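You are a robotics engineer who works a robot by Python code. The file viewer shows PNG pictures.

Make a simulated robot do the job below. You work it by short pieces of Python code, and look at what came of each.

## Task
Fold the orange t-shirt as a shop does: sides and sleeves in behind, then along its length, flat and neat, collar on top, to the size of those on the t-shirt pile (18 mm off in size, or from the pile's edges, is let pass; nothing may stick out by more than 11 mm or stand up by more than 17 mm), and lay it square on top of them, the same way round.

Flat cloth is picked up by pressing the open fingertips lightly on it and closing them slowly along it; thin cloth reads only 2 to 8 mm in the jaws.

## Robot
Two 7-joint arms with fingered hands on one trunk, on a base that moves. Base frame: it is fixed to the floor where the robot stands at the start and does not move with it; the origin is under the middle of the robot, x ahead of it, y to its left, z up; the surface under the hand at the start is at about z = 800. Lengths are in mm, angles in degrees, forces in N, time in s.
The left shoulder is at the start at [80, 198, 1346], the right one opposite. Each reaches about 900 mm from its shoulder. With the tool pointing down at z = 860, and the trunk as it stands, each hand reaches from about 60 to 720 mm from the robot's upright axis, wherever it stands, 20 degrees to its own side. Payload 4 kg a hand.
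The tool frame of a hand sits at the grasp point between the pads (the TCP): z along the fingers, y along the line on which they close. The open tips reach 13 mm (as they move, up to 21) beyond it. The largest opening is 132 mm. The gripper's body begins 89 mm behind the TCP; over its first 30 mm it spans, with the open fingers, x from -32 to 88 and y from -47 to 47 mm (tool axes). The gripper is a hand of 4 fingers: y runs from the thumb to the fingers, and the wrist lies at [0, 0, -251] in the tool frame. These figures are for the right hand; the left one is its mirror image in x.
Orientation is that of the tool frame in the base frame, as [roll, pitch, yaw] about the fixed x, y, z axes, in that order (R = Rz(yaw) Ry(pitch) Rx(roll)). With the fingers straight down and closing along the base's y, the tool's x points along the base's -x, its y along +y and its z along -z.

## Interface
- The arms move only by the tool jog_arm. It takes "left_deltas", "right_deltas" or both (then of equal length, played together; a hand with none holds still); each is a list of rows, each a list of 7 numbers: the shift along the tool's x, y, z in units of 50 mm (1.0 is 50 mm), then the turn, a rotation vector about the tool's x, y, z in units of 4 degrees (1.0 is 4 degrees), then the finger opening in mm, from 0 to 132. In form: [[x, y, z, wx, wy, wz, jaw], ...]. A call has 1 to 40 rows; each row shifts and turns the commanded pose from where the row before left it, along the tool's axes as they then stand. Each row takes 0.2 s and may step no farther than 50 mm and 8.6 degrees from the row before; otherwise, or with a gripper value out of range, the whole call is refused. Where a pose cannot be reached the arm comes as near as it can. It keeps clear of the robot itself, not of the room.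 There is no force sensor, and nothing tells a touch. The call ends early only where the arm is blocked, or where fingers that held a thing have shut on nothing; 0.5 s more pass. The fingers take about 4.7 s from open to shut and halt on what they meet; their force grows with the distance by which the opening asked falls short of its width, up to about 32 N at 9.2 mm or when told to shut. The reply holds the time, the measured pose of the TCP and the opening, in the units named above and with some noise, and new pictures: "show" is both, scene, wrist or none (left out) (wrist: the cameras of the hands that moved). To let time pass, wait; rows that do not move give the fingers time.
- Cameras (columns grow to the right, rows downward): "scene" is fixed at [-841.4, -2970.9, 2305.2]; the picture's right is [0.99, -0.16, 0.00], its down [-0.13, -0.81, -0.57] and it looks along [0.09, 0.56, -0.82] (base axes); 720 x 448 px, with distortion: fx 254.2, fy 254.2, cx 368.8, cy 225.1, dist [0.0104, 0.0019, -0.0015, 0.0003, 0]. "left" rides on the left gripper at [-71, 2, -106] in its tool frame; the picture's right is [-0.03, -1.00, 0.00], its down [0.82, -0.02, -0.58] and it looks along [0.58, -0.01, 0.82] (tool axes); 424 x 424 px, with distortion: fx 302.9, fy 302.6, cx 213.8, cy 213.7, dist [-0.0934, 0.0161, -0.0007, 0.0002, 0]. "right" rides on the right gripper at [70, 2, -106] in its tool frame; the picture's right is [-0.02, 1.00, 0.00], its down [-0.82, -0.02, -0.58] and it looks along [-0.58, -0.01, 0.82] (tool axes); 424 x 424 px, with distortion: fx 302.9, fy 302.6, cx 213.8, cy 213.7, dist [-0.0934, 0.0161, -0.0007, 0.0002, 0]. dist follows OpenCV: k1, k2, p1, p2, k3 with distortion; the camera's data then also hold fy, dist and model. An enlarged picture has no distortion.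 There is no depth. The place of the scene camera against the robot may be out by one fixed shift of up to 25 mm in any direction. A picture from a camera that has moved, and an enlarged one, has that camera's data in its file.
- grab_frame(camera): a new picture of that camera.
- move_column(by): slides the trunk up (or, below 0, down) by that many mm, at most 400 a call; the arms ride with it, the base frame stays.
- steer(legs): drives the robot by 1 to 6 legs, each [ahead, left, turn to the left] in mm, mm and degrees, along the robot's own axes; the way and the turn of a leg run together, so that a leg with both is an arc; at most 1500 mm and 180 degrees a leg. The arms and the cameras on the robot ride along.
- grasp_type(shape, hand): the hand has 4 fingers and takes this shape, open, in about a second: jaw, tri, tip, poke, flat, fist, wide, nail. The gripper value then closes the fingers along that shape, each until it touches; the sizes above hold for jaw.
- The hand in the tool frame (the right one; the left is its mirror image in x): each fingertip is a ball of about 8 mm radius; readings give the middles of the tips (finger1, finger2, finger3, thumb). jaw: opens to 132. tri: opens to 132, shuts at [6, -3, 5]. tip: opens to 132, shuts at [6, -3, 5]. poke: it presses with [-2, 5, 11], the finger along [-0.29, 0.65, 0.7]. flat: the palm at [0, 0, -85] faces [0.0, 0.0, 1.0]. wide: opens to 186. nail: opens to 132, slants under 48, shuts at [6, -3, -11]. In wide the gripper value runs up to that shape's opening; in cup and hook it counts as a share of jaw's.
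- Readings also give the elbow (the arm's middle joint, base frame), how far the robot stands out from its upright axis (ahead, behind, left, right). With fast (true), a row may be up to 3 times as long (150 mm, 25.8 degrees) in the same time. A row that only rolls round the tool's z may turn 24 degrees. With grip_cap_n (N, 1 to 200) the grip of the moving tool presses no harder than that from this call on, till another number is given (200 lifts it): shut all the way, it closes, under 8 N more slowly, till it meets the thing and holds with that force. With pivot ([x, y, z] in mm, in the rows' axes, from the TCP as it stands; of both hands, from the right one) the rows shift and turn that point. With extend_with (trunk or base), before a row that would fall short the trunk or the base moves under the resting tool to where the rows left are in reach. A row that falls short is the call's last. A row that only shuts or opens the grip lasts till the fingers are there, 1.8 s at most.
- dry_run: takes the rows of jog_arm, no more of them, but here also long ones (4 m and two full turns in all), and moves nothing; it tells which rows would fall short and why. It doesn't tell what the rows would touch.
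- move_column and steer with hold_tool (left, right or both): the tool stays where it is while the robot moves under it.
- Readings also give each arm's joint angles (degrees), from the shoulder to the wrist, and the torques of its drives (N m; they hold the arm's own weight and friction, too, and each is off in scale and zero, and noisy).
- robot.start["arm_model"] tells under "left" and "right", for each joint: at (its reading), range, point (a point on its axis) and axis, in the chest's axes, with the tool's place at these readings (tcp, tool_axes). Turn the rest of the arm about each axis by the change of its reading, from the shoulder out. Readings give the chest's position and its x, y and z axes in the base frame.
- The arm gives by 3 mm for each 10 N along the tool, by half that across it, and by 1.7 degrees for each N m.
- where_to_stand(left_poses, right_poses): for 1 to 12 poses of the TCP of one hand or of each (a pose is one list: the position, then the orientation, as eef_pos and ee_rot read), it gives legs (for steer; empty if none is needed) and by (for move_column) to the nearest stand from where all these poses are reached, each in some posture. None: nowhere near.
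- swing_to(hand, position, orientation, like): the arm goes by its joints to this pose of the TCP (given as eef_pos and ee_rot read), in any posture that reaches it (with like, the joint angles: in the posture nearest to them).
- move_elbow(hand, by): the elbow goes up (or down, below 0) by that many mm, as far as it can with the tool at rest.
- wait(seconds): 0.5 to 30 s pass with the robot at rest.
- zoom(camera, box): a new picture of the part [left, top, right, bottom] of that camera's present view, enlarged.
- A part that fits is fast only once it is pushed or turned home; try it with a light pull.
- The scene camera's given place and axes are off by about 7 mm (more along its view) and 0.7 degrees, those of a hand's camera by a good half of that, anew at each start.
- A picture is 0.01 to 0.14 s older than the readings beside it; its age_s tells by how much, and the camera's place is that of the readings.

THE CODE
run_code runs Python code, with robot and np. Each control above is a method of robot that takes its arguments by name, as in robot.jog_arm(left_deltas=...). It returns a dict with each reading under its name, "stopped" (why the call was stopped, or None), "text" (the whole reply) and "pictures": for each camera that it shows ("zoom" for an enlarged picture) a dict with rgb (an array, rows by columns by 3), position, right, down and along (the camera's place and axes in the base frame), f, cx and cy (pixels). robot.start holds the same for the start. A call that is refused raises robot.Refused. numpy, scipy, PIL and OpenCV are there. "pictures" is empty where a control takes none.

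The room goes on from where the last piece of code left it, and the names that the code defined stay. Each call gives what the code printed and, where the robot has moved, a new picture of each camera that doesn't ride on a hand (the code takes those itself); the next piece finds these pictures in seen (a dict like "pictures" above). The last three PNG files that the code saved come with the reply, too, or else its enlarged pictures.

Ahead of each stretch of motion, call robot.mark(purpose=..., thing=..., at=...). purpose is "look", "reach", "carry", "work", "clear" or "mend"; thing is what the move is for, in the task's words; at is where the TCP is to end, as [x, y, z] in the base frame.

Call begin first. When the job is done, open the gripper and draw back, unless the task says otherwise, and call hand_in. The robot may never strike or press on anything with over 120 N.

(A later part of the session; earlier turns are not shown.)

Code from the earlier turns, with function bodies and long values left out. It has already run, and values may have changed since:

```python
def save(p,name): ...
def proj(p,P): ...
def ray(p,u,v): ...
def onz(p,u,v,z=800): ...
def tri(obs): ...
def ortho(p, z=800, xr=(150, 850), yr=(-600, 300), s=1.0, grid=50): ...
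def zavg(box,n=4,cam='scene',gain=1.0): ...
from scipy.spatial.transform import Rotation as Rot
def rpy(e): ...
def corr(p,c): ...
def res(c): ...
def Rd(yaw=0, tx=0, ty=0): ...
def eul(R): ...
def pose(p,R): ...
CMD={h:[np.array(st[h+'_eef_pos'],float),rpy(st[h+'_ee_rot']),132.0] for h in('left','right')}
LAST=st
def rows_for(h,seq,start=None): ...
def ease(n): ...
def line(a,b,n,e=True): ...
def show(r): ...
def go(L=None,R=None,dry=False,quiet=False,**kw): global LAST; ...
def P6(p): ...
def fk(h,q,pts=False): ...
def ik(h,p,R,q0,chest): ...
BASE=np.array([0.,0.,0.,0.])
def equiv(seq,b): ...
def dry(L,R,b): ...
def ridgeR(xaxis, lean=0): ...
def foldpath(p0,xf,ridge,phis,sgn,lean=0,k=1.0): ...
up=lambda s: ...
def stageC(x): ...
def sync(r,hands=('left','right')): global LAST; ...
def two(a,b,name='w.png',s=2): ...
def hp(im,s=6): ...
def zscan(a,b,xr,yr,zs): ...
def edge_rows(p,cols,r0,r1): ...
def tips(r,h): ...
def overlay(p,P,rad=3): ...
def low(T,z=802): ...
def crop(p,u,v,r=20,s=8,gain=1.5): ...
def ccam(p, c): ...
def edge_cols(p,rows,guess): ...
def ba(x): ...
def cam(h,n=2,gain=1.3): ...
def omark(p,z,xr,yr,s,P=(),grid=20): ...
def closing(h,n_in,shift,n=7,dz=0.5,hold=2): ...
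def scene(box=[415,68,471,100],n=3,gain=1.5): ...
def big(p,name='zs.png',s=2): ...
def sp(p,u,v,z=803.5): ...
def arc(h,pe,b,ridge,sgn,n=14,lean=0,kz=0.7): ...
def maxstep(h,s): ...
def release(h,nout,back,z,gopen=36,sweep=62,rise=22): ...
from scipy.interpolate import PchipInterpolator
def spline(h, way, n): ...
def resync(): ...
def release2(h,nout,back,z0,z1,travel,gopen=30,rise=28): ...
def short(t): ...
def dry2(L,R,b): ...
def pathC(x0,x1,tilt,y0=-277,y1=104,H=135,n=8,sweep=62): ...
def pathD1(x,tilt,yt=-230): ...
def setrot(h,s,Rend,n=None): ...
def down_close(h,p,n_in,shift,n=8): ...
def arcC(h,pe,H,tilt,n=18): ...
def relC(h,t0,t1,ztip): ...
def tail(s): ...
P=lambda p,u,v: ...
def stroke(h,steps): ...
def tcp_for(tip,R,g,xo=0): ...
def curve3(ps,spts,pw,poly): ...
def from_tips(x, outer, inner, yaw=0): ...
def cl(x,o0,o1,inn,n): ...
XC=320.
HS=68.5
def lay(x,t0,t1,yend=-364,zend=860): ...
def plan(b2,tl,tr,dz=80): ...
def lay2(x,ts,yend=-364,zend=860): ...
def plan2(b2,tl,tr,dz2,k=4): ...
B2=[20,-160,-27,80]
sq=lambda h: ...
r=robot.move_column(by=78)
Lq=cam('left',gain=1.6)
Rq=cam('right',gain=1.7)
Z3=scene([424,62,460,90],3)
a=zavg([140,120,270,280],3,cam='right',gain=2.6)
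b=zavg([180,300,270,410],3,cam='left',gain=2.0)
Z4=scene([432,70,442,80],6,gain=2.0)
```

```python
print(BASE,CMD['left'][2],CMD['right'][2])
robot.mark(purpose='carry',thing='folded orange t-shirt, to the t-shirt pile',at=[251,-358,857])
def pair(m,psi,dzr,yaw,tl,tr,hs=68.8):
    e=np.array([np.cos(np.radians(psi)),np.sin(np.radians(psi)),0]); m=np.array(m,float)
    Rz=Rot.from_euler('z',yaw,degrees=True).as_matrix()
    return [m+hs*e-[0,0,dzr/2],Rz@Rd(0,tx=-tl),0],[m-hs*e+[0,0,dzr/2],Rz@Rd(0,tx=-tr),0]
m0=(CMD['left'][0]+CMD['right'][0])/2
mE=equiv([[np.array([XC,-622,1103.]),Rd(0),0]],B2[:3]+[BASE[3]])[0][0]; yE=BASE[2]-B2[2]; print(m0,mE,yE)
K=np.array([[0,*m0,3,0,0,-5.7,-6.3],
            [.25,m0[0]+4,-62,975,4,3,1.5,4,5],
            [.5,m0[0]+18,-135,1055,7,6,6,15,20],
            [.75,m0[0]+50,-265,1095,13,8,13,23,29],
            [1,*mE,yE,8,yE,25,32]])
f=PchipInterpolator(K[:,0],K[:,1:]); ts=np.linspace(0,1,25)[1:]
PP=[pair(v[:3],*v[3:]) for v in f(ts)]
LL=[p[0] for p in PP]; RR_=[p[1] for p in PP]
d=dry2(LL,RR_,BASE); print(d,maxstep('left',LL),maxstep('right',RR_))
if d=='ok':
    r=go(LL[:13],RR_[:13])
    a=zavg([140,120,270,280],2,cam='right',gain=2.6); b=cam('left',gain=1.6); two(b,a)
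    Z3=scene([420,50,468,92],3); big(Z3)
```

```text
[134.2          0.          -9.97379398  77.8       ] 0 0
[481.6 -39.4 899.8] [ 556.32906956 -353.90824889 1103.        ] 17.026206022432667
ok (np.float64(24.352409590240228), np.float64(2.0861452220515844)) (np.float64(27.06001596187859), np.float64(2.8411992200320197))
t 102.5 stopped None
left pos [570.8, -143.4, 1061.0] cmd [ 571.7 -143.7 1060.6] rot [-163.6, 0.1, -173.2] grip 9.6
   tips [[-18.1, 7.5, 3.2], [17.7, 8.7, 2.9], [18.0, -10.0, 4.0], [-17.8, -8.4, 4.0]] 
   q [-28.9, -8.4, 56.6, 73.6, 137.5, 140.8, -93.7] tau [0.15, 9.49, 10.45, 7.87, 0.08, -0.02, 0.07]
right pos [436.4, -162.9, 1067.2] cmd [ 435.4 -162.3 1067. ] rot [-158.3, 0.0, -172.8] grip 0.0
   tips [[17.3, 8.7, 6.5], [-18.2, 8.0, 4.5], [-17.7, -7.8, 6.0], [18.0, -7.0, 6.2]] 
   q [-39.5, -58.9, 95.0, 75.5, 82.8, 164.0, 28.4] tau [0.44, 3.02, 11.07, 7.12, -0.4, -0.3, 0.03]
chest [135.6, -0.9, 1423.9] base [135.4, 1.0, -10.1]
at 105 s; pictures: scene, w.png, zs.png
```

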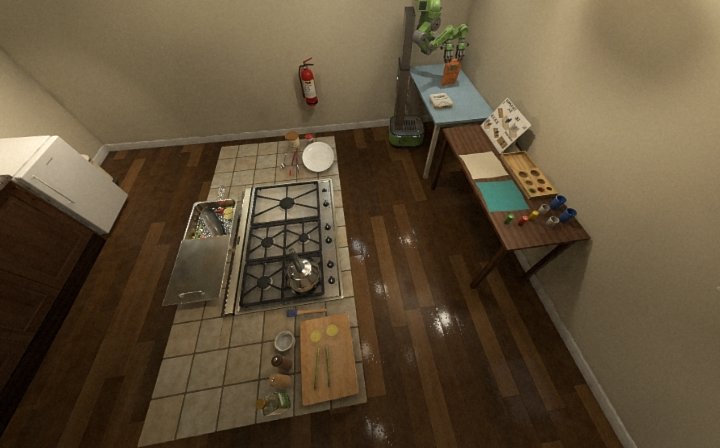

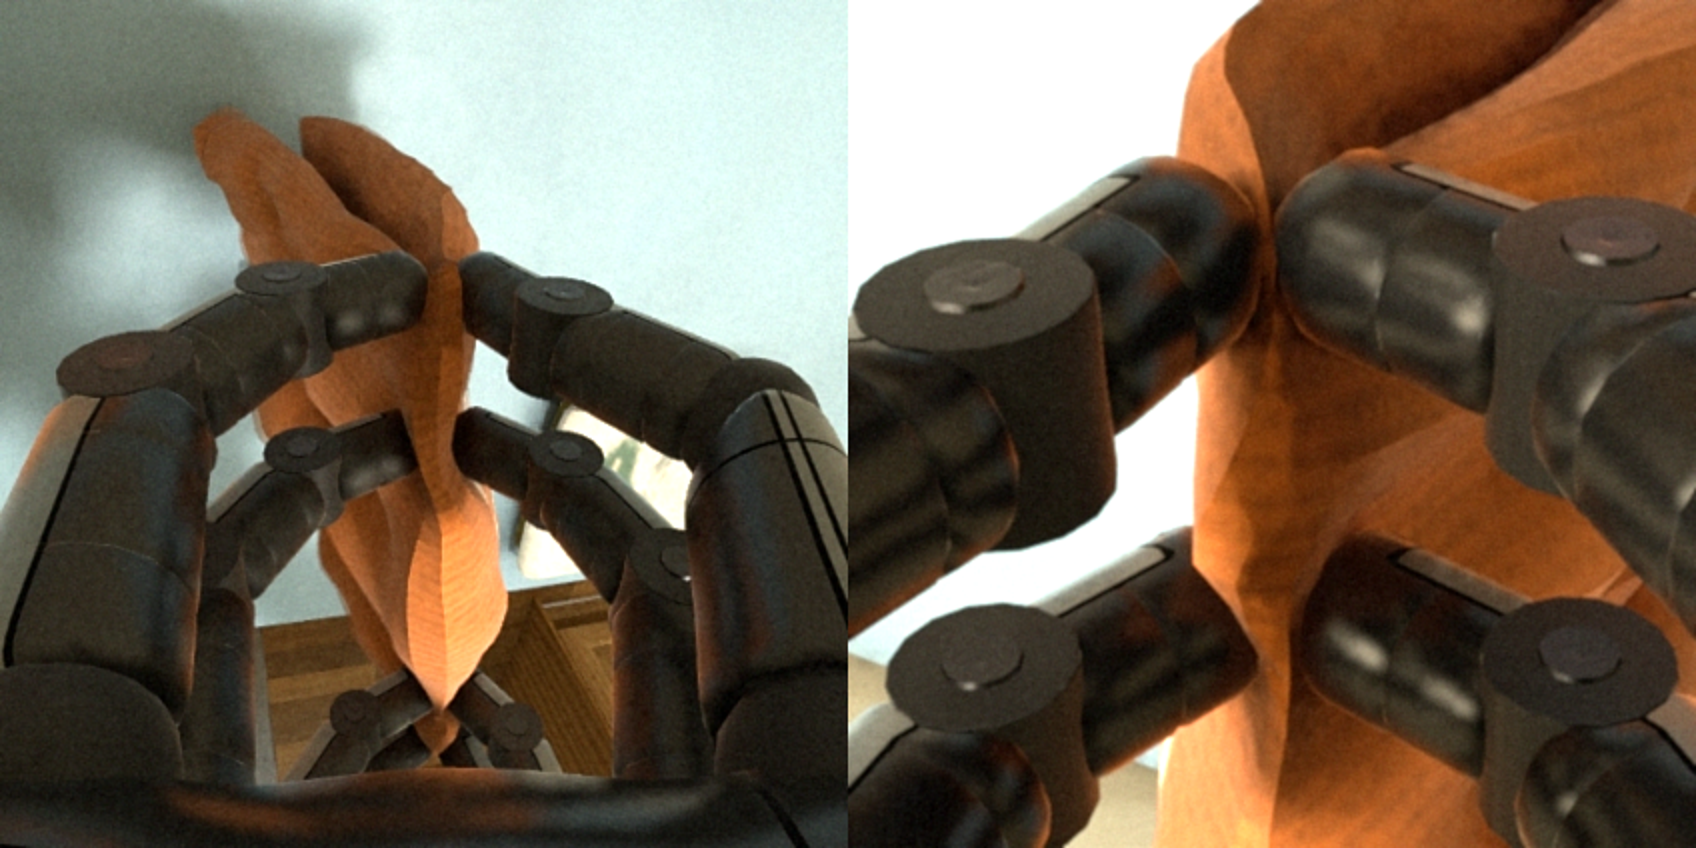

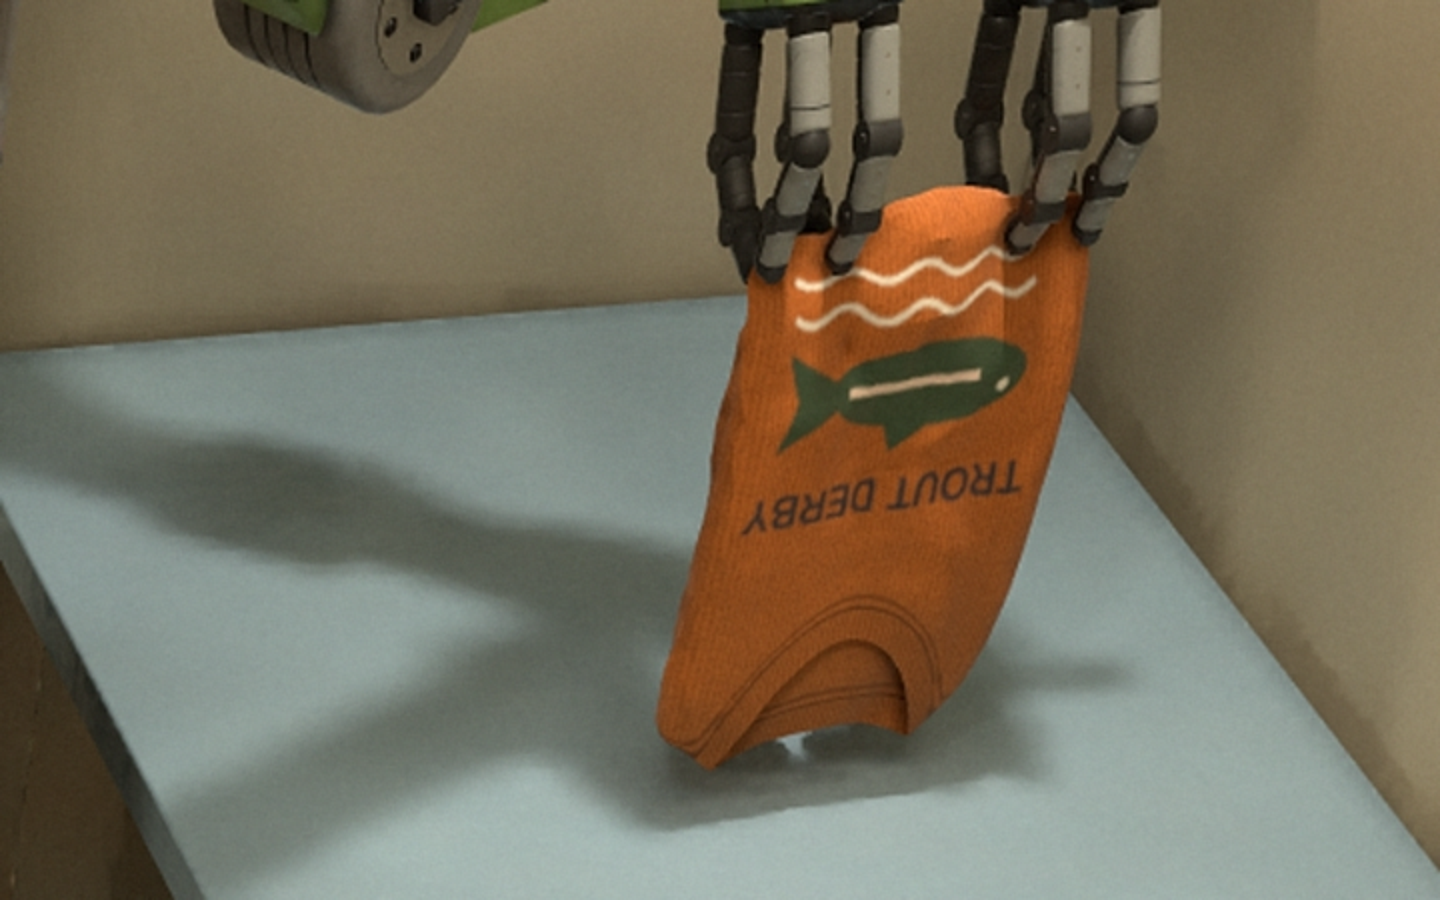

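```python
d=dry2(LL[13:],RR_[13:],BASE); print(d)
if d=='ok':
    r=go(LL[13:],RR_[13:])
    if not r['stopped']:
        sync(r,hands=())
        dth=B2[2]-BASE[2]; v=Rot.from_euler('z',-BASE[2]-dth/2,degrees=True).apply([B2[0]-BASE[0],B2[1]-BASE[1],0])*1.004
        print(v,dth)
        r=robot.steer(legs=[[float(v[0]),float(v[1]),float(dth)]]); sync(r); show(r); print(BASE)
    Ls=cam('left',gain=1.4); Rs=cam('right',gain=1.5); two(Ls,Rs)
    Z5=scene([415,68,475,114],4); big(Z5)
```

```text
ok
t 108.5 stopped None
left pos [621.2, -334.6, 1099.0] cmd [ 622.1 -333.8 1099. ] rot [-155.3, 0.1, -162.9] grip 9.6
   tips [[-17.8, 7.4, 1.4], [18.1, 7.7, 3.3], [18.0, -10.0, 4.0], [-17.8, -8.4, 4.0]] 
   q [-40.5, 27.9, 35.7, 52.0, 152.1, 112.8, -57.2] tau [0.42, 15.33, 10.95, 8.97, 0.08, -0.19, 0.0]
right pos [491.9, -373.6, 1106.7] cmd [ 490.5 -374.1 1107. ] rot [-148.0, 0.0, -162.6] grip 0.0
   tips [[17.3, 8.7, 6.5], [-18.2, 8.0, 4.5], [-17.7, -7.8, 6.0], [18.7, -7.0, 5.9]] 
   q [-2.4, -45.8, 78.3, 91.2, 99.3, 135.3, 1.4] tau [0.14, 3.81, 10.66, 6.86, -0.55, -0.56, -0.04]
chest [136.1, -2.2, 1420.9] base [135.4, 1.0, -10.1]
[ -59.16972109 -187.15215873    0.        ] -17.026206022432667
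t 111.1 stopped None
left pos [382.4, -623.7, 1099.0] cmd [ 382.4 -623.7 1099. ] rot [-155.4, 0.2, -179.9] grip 9.6
   tips [[-17.8, 7.4, 1.4], [18.1, 7.7, 3.3], [18.0, -10.0, 4.0], [-18.9, -9.6, 3.8]] 
   q [-40.5, 27.8, 35.7, 52.1, 152.0, 112.9, -57.1] tau [0.84, 15.57, 10.85, 8.64, 0.14, -0.24, -0.06]
right pos [247.7, -623.2, 1106.7] cmd [ 247.7 -623.2 1106.7] rot [-148.3, 0.1, -179.7] grip 0.0
   tips [[17.3, 8.7, 6.5], [-18.2, 8.0, 4.5], [-17.7, -7.8, 6.0], [18.4, -6.9, 5.3]] 
   q [-2.3, -45.8, 78.5, 91.0, 99.3, 135.5, 1.1] tau [-0.36, 4.78, 10.81, 6.94, -0.54, -0.59, -0.01]
chest [16.4, -163.9, 1420.9] base [17.7, -156.2, -27.0]
[  15.3        -163.6         -27.07752212   74.9       ]
at 114 s; pictures: scene, w.png, zs.png
```

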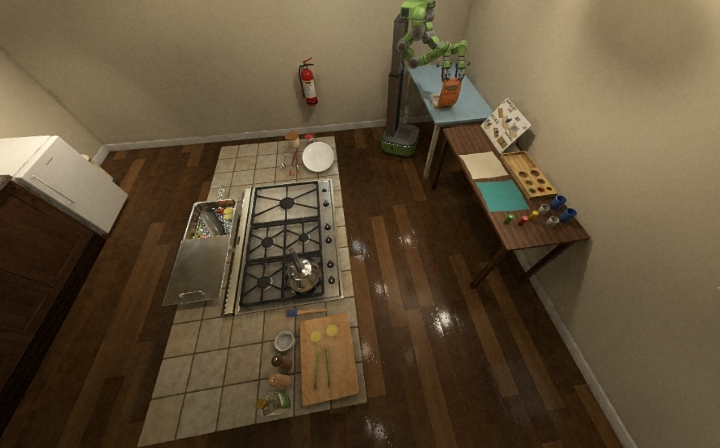

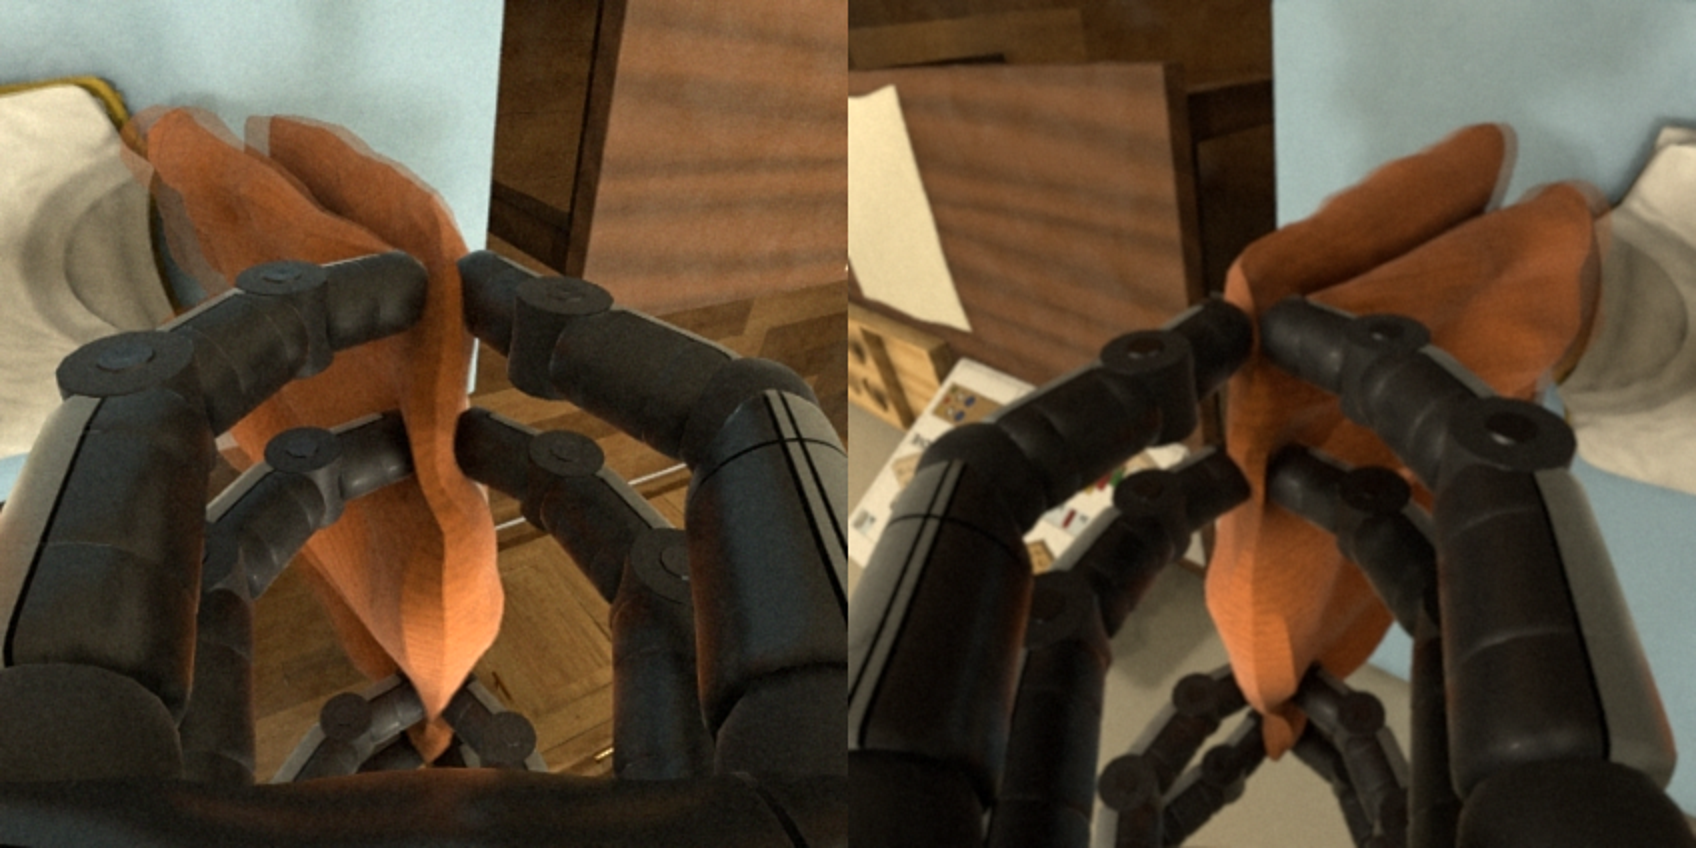

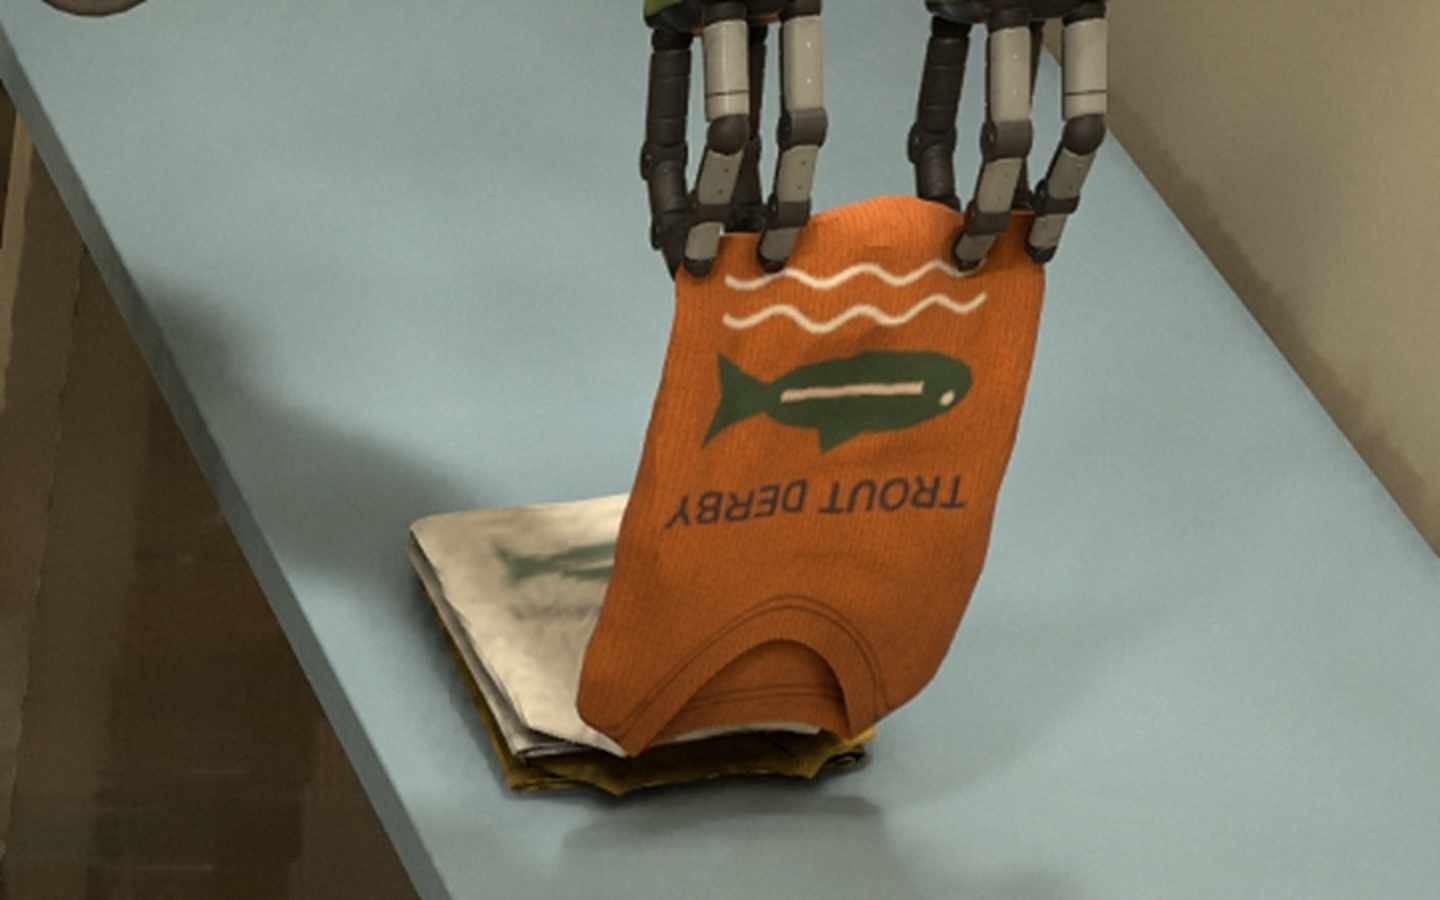

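```python
Z5=scene([426,84,462,116],5,gain=1.6); big(Z5)
Ls=cam('left',3,gain=1.3); Rs=cam('right',3,gain=1.6); two(Ls,Rs)
a=zavg([0,20,190,260],2,cam='left',gain=1.4); b=zavg([250,40,424,270],2,cam='right',gain=1.8)
a=ccam(a,np.zeros(6)); two(a,b,'w2.png')
```

```text
at 114 s; pictures: zs.png, w.png, w2.png
```

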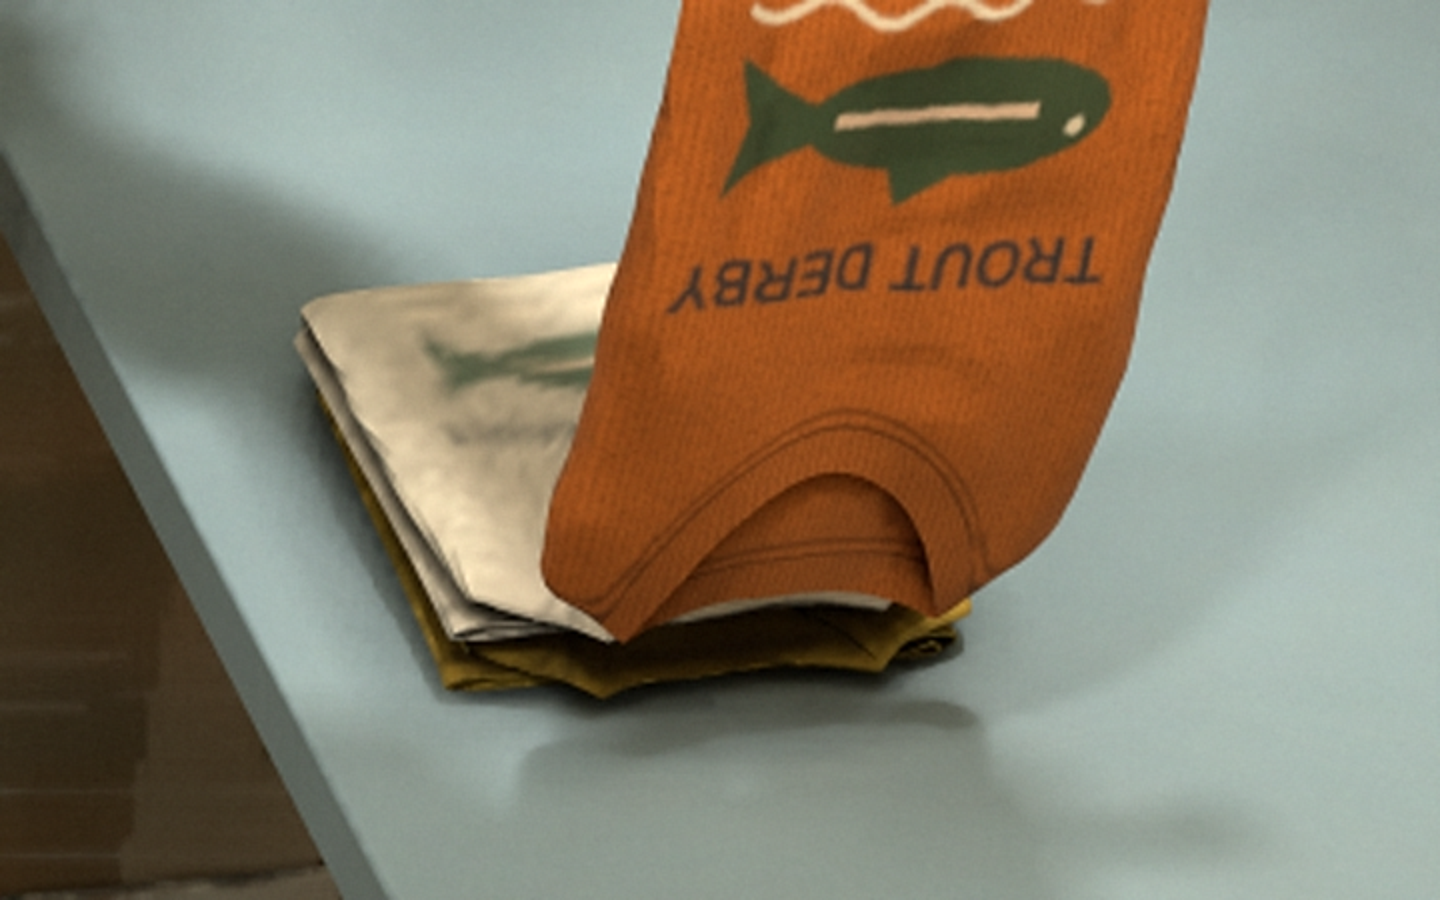

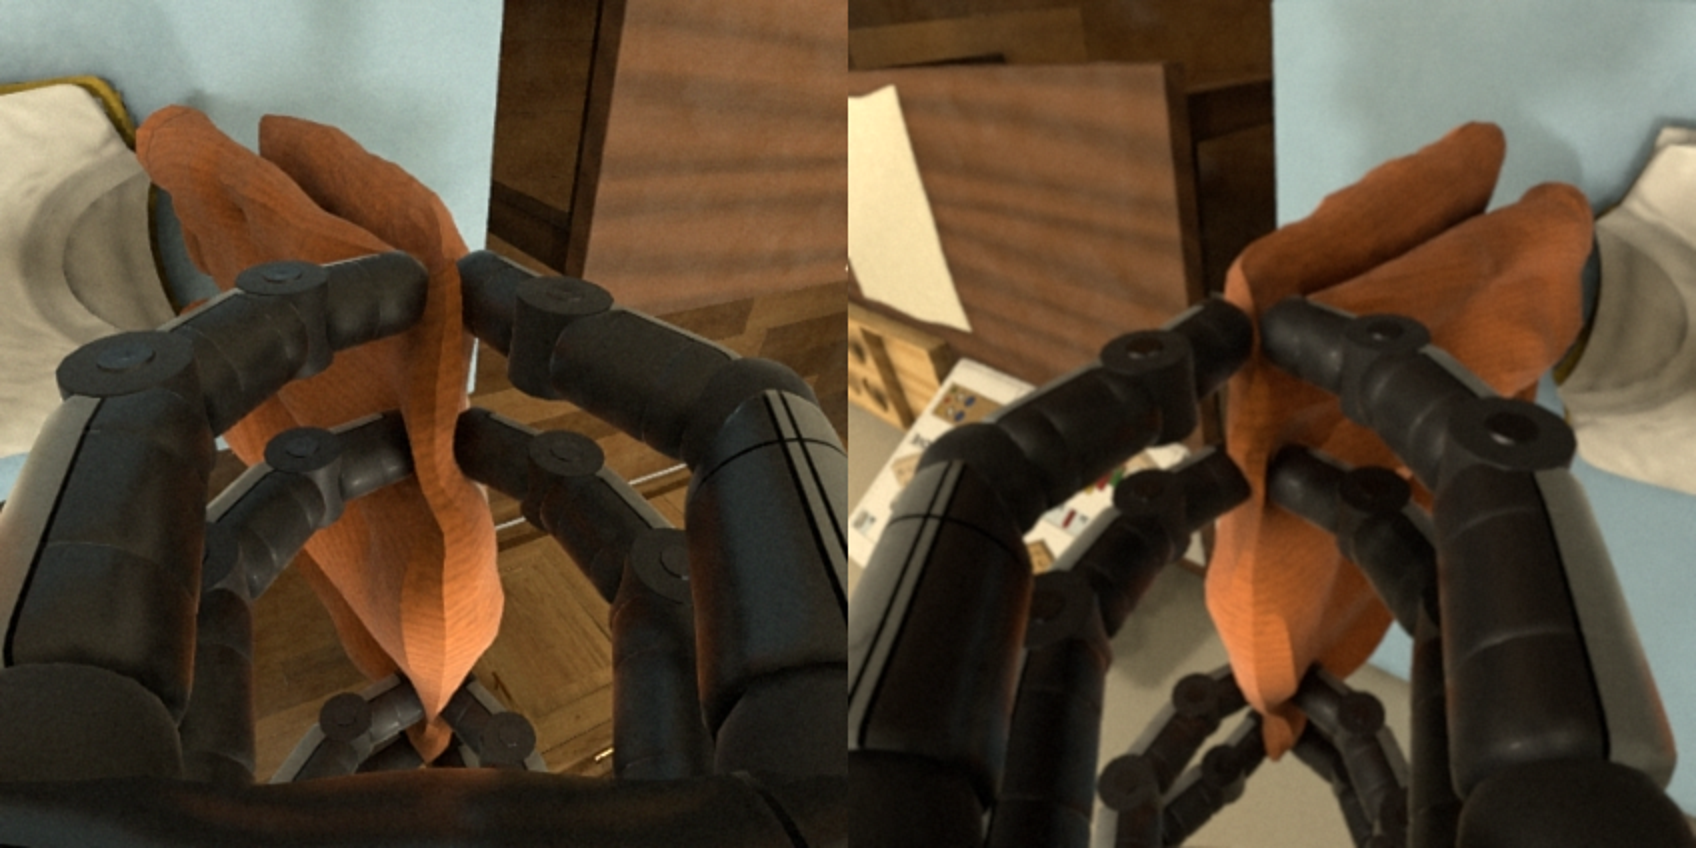

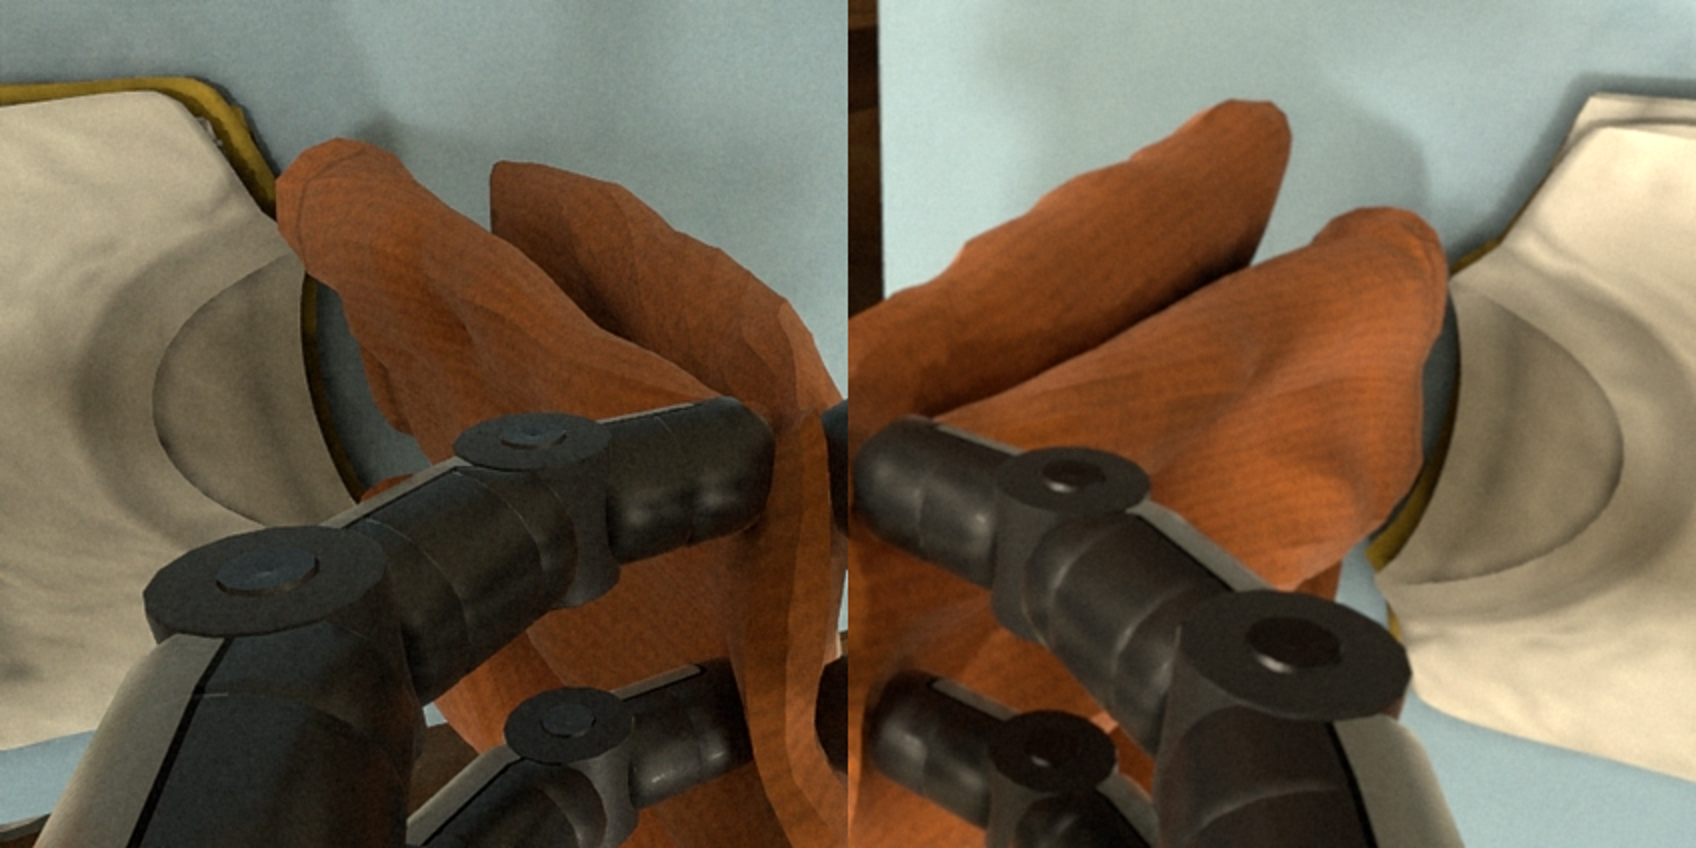

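```python
Z5=scene([426,84,462,116],n=4); big(Z5,'z5.png')
Ls=cam('left'); Rs=cam('right'); two(Ls,Rs,'w.png')
Zw=scene([410,70,480,125],n=3); big(Zw,'zw.png')
print(Z5['rgb'].shape, Zw['rgb'].shape)
print(LAST['text'][:2500])
```

```text
(450, 720, 3) (450, 720, 3)
clock: 111.1
left_eef_pos: [382.4, -623.7, 1099.0]
left_ee_rot: [-155.4, 0.2, -179.9]
left_grip_width: 9.6
left_shape: jaw
left_fingertips: [[-17.8, 7.4, 1.4], [18.1, 7.7, 3.3], [18.0, -10.0, 4.0], [-18.9, -9.6, 3.8]]
left_joint angles: [-40.5, 27.8, 35.7, 52.1, 152.0, 112.9, -57.1]
left_joint torques: [0.84, 15.57, 10.85, 8.64, 0.14, -0.24, -0.06]
left_elbow: [270.9, -246.0, 1230.0]
right_eef_pos: [247.7, -623.2, 1106.7]
right_ee_rot: [-148.3, 0.1, -179.7]
right_grip_width: 0.0
right_shape: jaw
right_fingertips: [[17.3, 8.7, 6.5], [-18.2, 8.0, 4.5], [-17.7, -7.8, 6.0], [18.4, -6.9, 5.3]]
right_joint angles: [-2.3, -45.8, 78.5, 91.0, 99.3, 135.5, 1.1]
right_joint torques: [-0.36, 4.78, 10.81, 6.94, -0.54, -0.59, -0.01]
right_elbow: [-1.0, -372.0, 1182.0]
trunk travel left (down, up): [-830.0, 10.0]
robot x, y, heading: [17.7, -156.2, -27.0]
stands out: [600.0, 280.0, 290.0, 340.0]
chest position: [16.4, -163.9, 1420.9]
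chest axes: [[0.8904, -0.4552, -0.0011], [0.4552, 0.8904, 0.003], [-0.0004, -0.0032, 1.0]]
at 114 s; pictures: z5.png, w.png, zw.png
```

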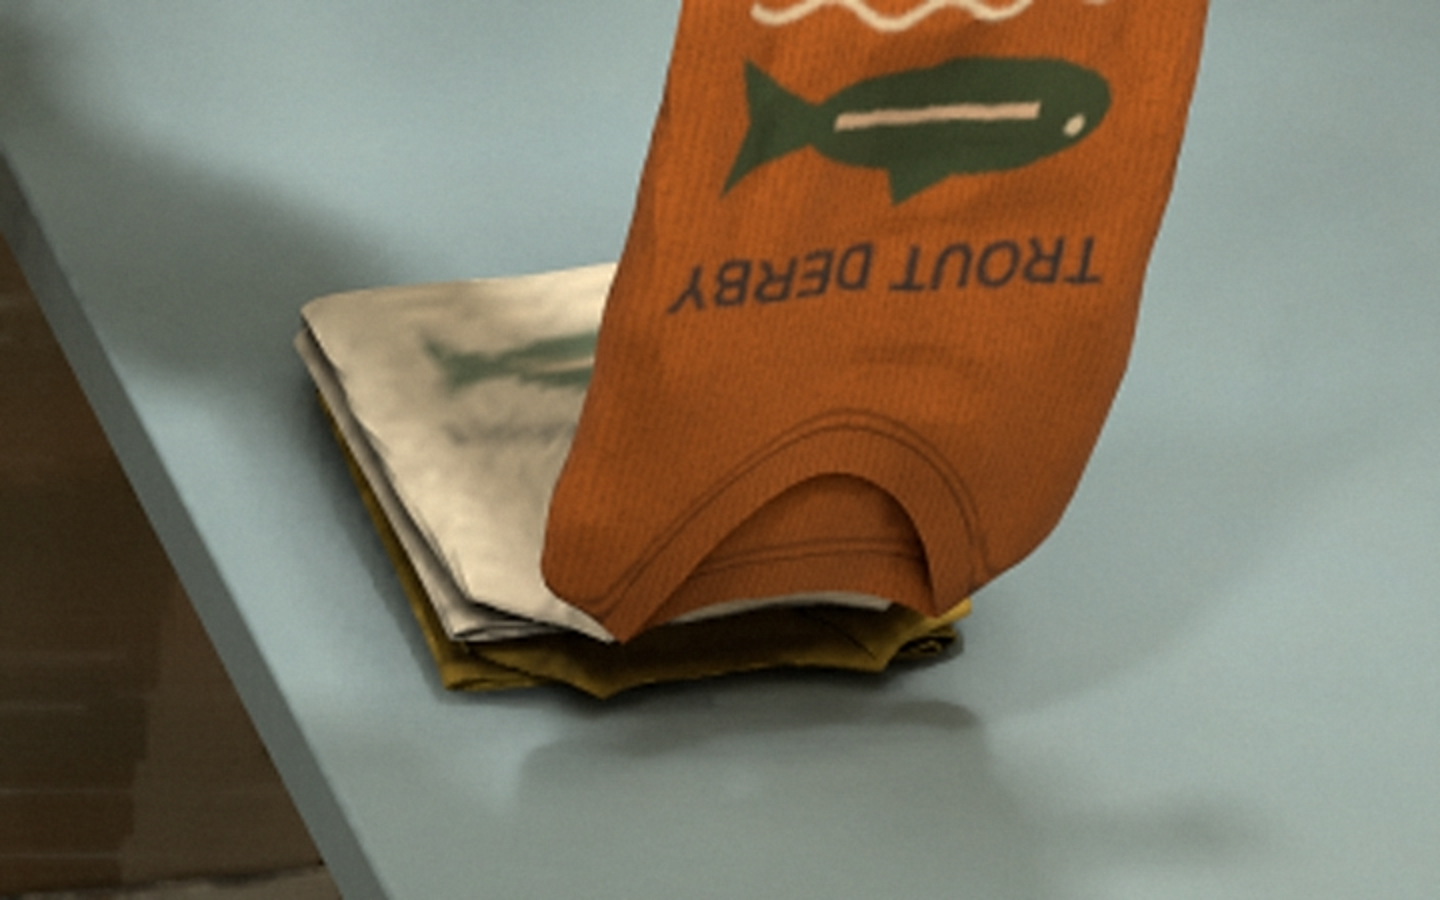

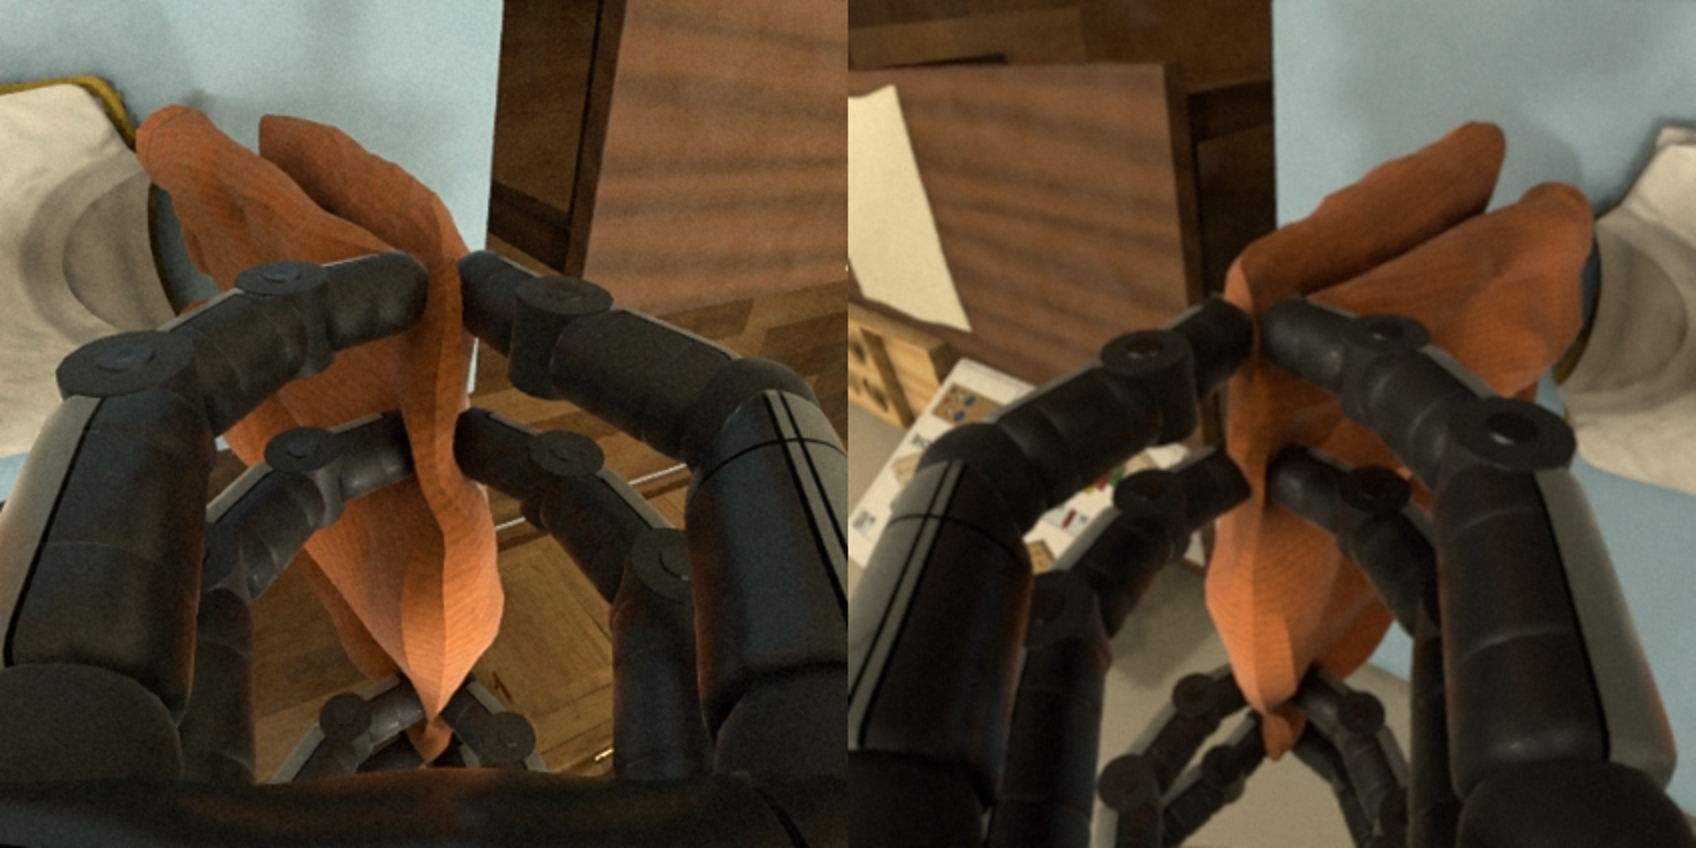

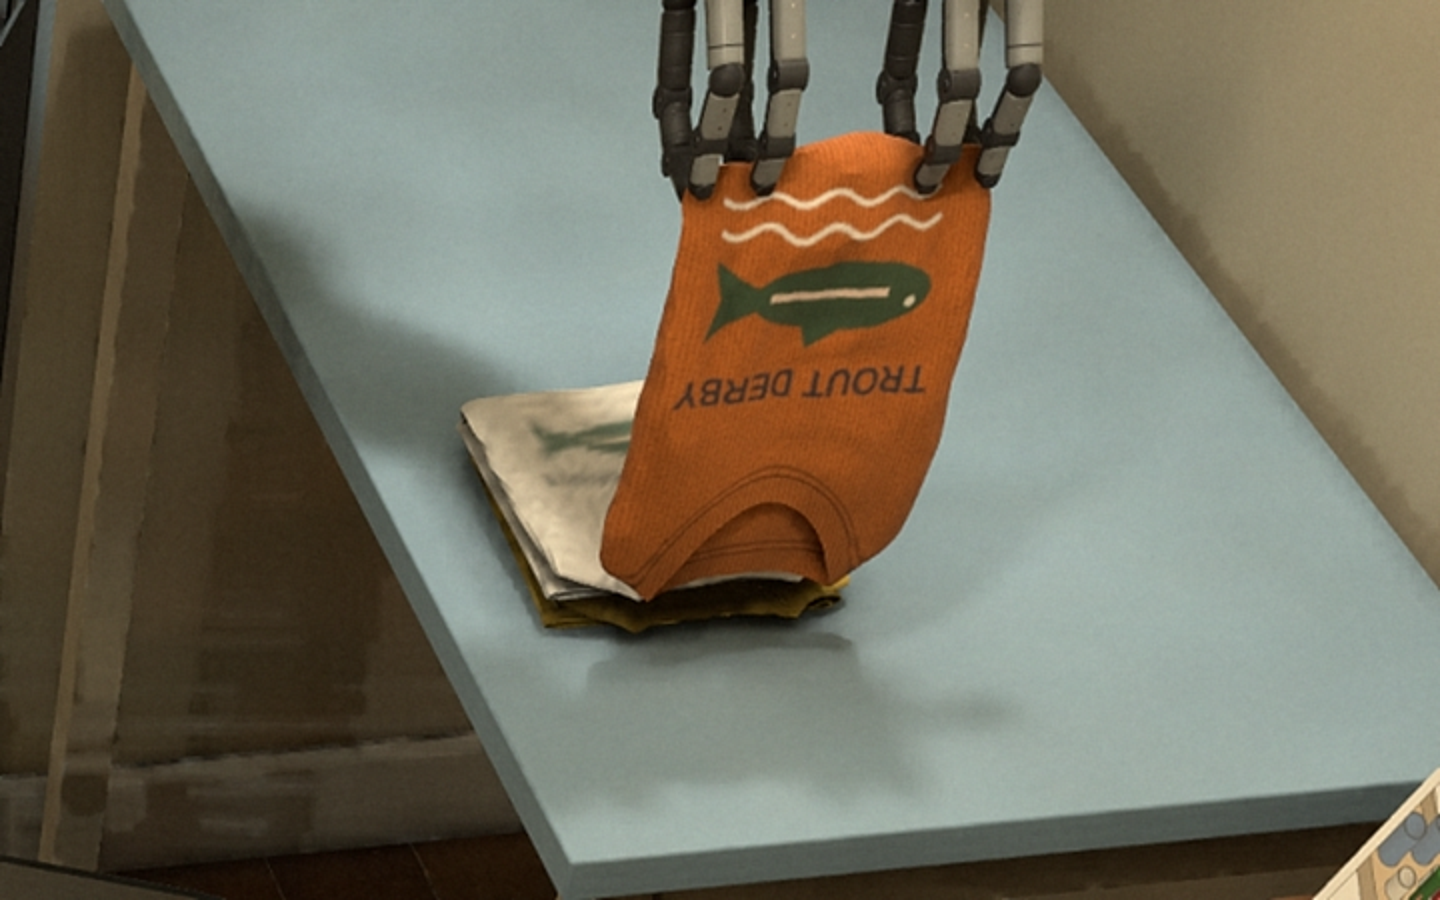

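```python
S=lambda u,v:(Z5,u/2,v/2)
for name,obs in [('collar far corner',[S(1050,535),P(Ls,265,118)]),('collar near corner',[S(548,585),P(Rs,1490,123)])]:
    X,res=tri(obs); print(name,X.round(1),np.round(res,1))
for name,pp in [('hem far',P(Ls,170,107)),('hem far2',P(Ls,138,150)),('hem near',P(Rs,1570,185)),('hem near2',P(Rs,1592,215)),('hem near3',P(Rs,1580,330)),('hem mid L',P(Ls,185,230))]:
    print(name,[onz(pp[0],pp[1],pp[2],z).round(0) for z in (860,880,900)])
for name,(u,v) in [('near neck',(622,642)),('far neck',(937,617)),('near sh',(548,585)),('far sh',(1050,535))]:
    o,d=ray(Z5,u/2,v/2)
    print(name,[(o+d*(y-o[1])/d[1]).round(0) for y in (-650,-630,-610,-590)])
print(Ls['position'],Rs['position'])
```

```text
collar far corner [ 407.1 -637.   884.1] [2.1 2.1]
collar near corner [ 220.7 -639.6  883.5] [2.3 2.3]
hem far [array([ 410., -596.,  860.]), array([ 412., -594.,  880.]), array([ 414., -593.,  900.])]
hem far2 [array([ 391., -577.,  860.]), array([ 395., -577.,  880.]), array([ 398., -577.,  900.])]
hem near [array([ 247., -600.,  860.]), array([ 242., -598.,  880.]), array([ 238., -596.,  900.])]
hem near2 [array([ 259., -587.,  860.]), array([ 254., -585.,  880.]), array([ 249., -584.,  900.])]
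hem near3 [array([ 321., -578.,  860.]), array([ 312., -577.,  880.]), array([ 303., -576.,  900.])]
hem mid L [array([ 350., -593.,  860.]), array([ 356., -591.,  880.]), array([ 362., -590.,  900.])]
near neck [array([ 251., -650.,  866.]), array([ 260., -630.,  853.]), array([ 270., -610.,  841.]), array([ 279., -590.,  829.])]
far neck [array([ 368., -650.,  864.]), array([ 378., -630.,  852.]), array([ 389., -610.,  839.]), array([ 399., -590.,  827.])]
near sh [array([ 218., -650.,  890.]), array([ 227., -630.,  878.]), array([ 236., -610.,  866.]), array([ 245., -590.,  853.])]
far sh [array([ 403., -650.,  891.]), array([ 413., -630.,  879.]), array([ 424., -610.,  867.]), array([ 434., -590.,  855.])]
[ 448.69353439 -573.65580067 1197.08961204] [ 172.8404787  -561.35817149 1195.32298685]
at 114 s; pictures: none, as the robot has not moved
```

```python
def laypath(pts,n,e0=True,e1=True):
    # pts: rows of (y,z of left TCP, xc, tilt left, tilt right, dy right, dz right)
    pts=np.array(pts,float)
    s=np.r_[0,np.cumsum(np.linalg.norm(np.diff(pts[:,:2],axis=0),axis=1))]; s/=s[-1]
    f=PchipInterpolator(s,pts)
    w=np.ones(n); 
    if e0: w[0]=.45; w[1]=.8
    if e1: w[-1]=.45; w[-2]=.8
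    t=np.cumsum(w)/w.sum()
    L=[];R=[]
    for q in f(t):
        y,z,xc,tl,tr,dy,dz,hs=q
        L.append([np.array([xc+hs,y,z]),Rd(0,tx=-tl),0]); R.append([np.array([xc-hs,y+dy,z+dz]),Rd(0,tx=-tr),0])
    return L,R
A=[(-623.7,1099,315.05,24.6,31.7,0.5,7.7,67.35),
   (-650,1087,317,24,31,0,7.7,67.8),
   (-666,1067,319,23.5,30,0,7.7,68.2),
   (-662,1047,320,23.5,29,0,7.7,68.5),
   (-643,1036,320,23.5,28,0,7.7,68.5),
   (-610,1031,320,23.5,27,0.5,7.6,68.5),
   (-570,1021,320,23.5,26,1.5,7.4,68.5),
   (-530,1003,320,23,25,2.5,7,68.5)]
B=[A[-1],(-490,979,320,22.5,24,3.5,6.5,68.5),(-450,949,320,22,23,4.5,5.5,68.5),(-410,916,320,21,22,5.5,4,68.5),(-380,885,320,20.5,21,6.5,2,68.5),(-360,857,320,20,20,7,0,68.5)]
LA,RA=laypath(A,18); LB,RB=laypath(B,14)
print(dry2(LA,RA,BASE)); print(dry2(LA+LB,RA+RB,BASE))
print(robot.dry_run(left_deltas=rows_for('left',LA+LB),right_deltas=rows_for('right',RA+RB))['text'])
```

```text
ok
ok
every row is in reach
left fingertips at the last pose, as now bent (base frame): [[407.0, -352.0, 852.0], [371.0, -353.0, 852.0], [371.0, -370.0, 857.0], [408.0, -369.0, 856.0]]
right fingertips at the last pose, as now bent (base frame): [[234.0, -347.0, 848.0], [270.0, -347.0, 849.0], [270.0, -363.0, 853.0], [234.0, -361.0, 854.0]]
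at 114 s; pictures: scene
```

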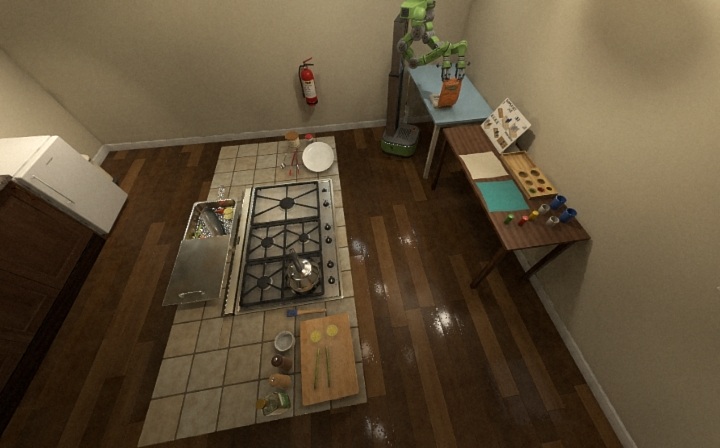

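```python
robot.mark(purpose='carry',thing='orange t-shirt',at=[388.5,-360,857])
LA,RA=laypath(A[:6]+[(-595,1028,320,23.5,26.6,0.8,7.5,68.5)],14)
r=go(LA,RA)
Z6=scene([426,84,462,116],n=3); big(Z6,'z5.png')
L6=cam('left'); R6=cam('right'); two(L6,R6,'w.png')
```

```text
t 117.4 stopped None
left pos [390.0, -594.0, 1028.4] cmd [ 388.5 -595.  1028. ] rot [-156.3, 0.1, -179.8] grip 9.6
   tips [[-17.8, 7.4, 1.4], [18.1, 7.7, 3.3], [18.0, -10.0, 4.0], [-18.9, -9.6, 3.8]] 
   q [-38.9, 20.8, 32.4, 56.1, 155.9, 105.8, -56.0] tau [0.37, 14.86, 10.58, 8.96, 0.06, -0.26, -0.05]
right pos [252.7, -593.1, 1035.6] cmd [ 251.5 -594.2 1035.5] rot [-153.3, 0.0, -180.0] grip 0.0
   tips [[17.3, 8.7, 6.5], [-18.2, 8.0, 4.5], [-17.7, -7.8, 6.0], [18.4, -6.9, 5.3]] 
   q [-4.2, -43.3, 66.8, 92.7, 107.5, 130.3, 11.3] tau [0.41, 4.27, 9.77, 6.53, -0.34, -0.45, -0.12]
chest [18.4, -161.6, 1420.9] base [17.8, -156.1, -27.0]
at 118 s; pictures: scene, z5.png, w.png
```

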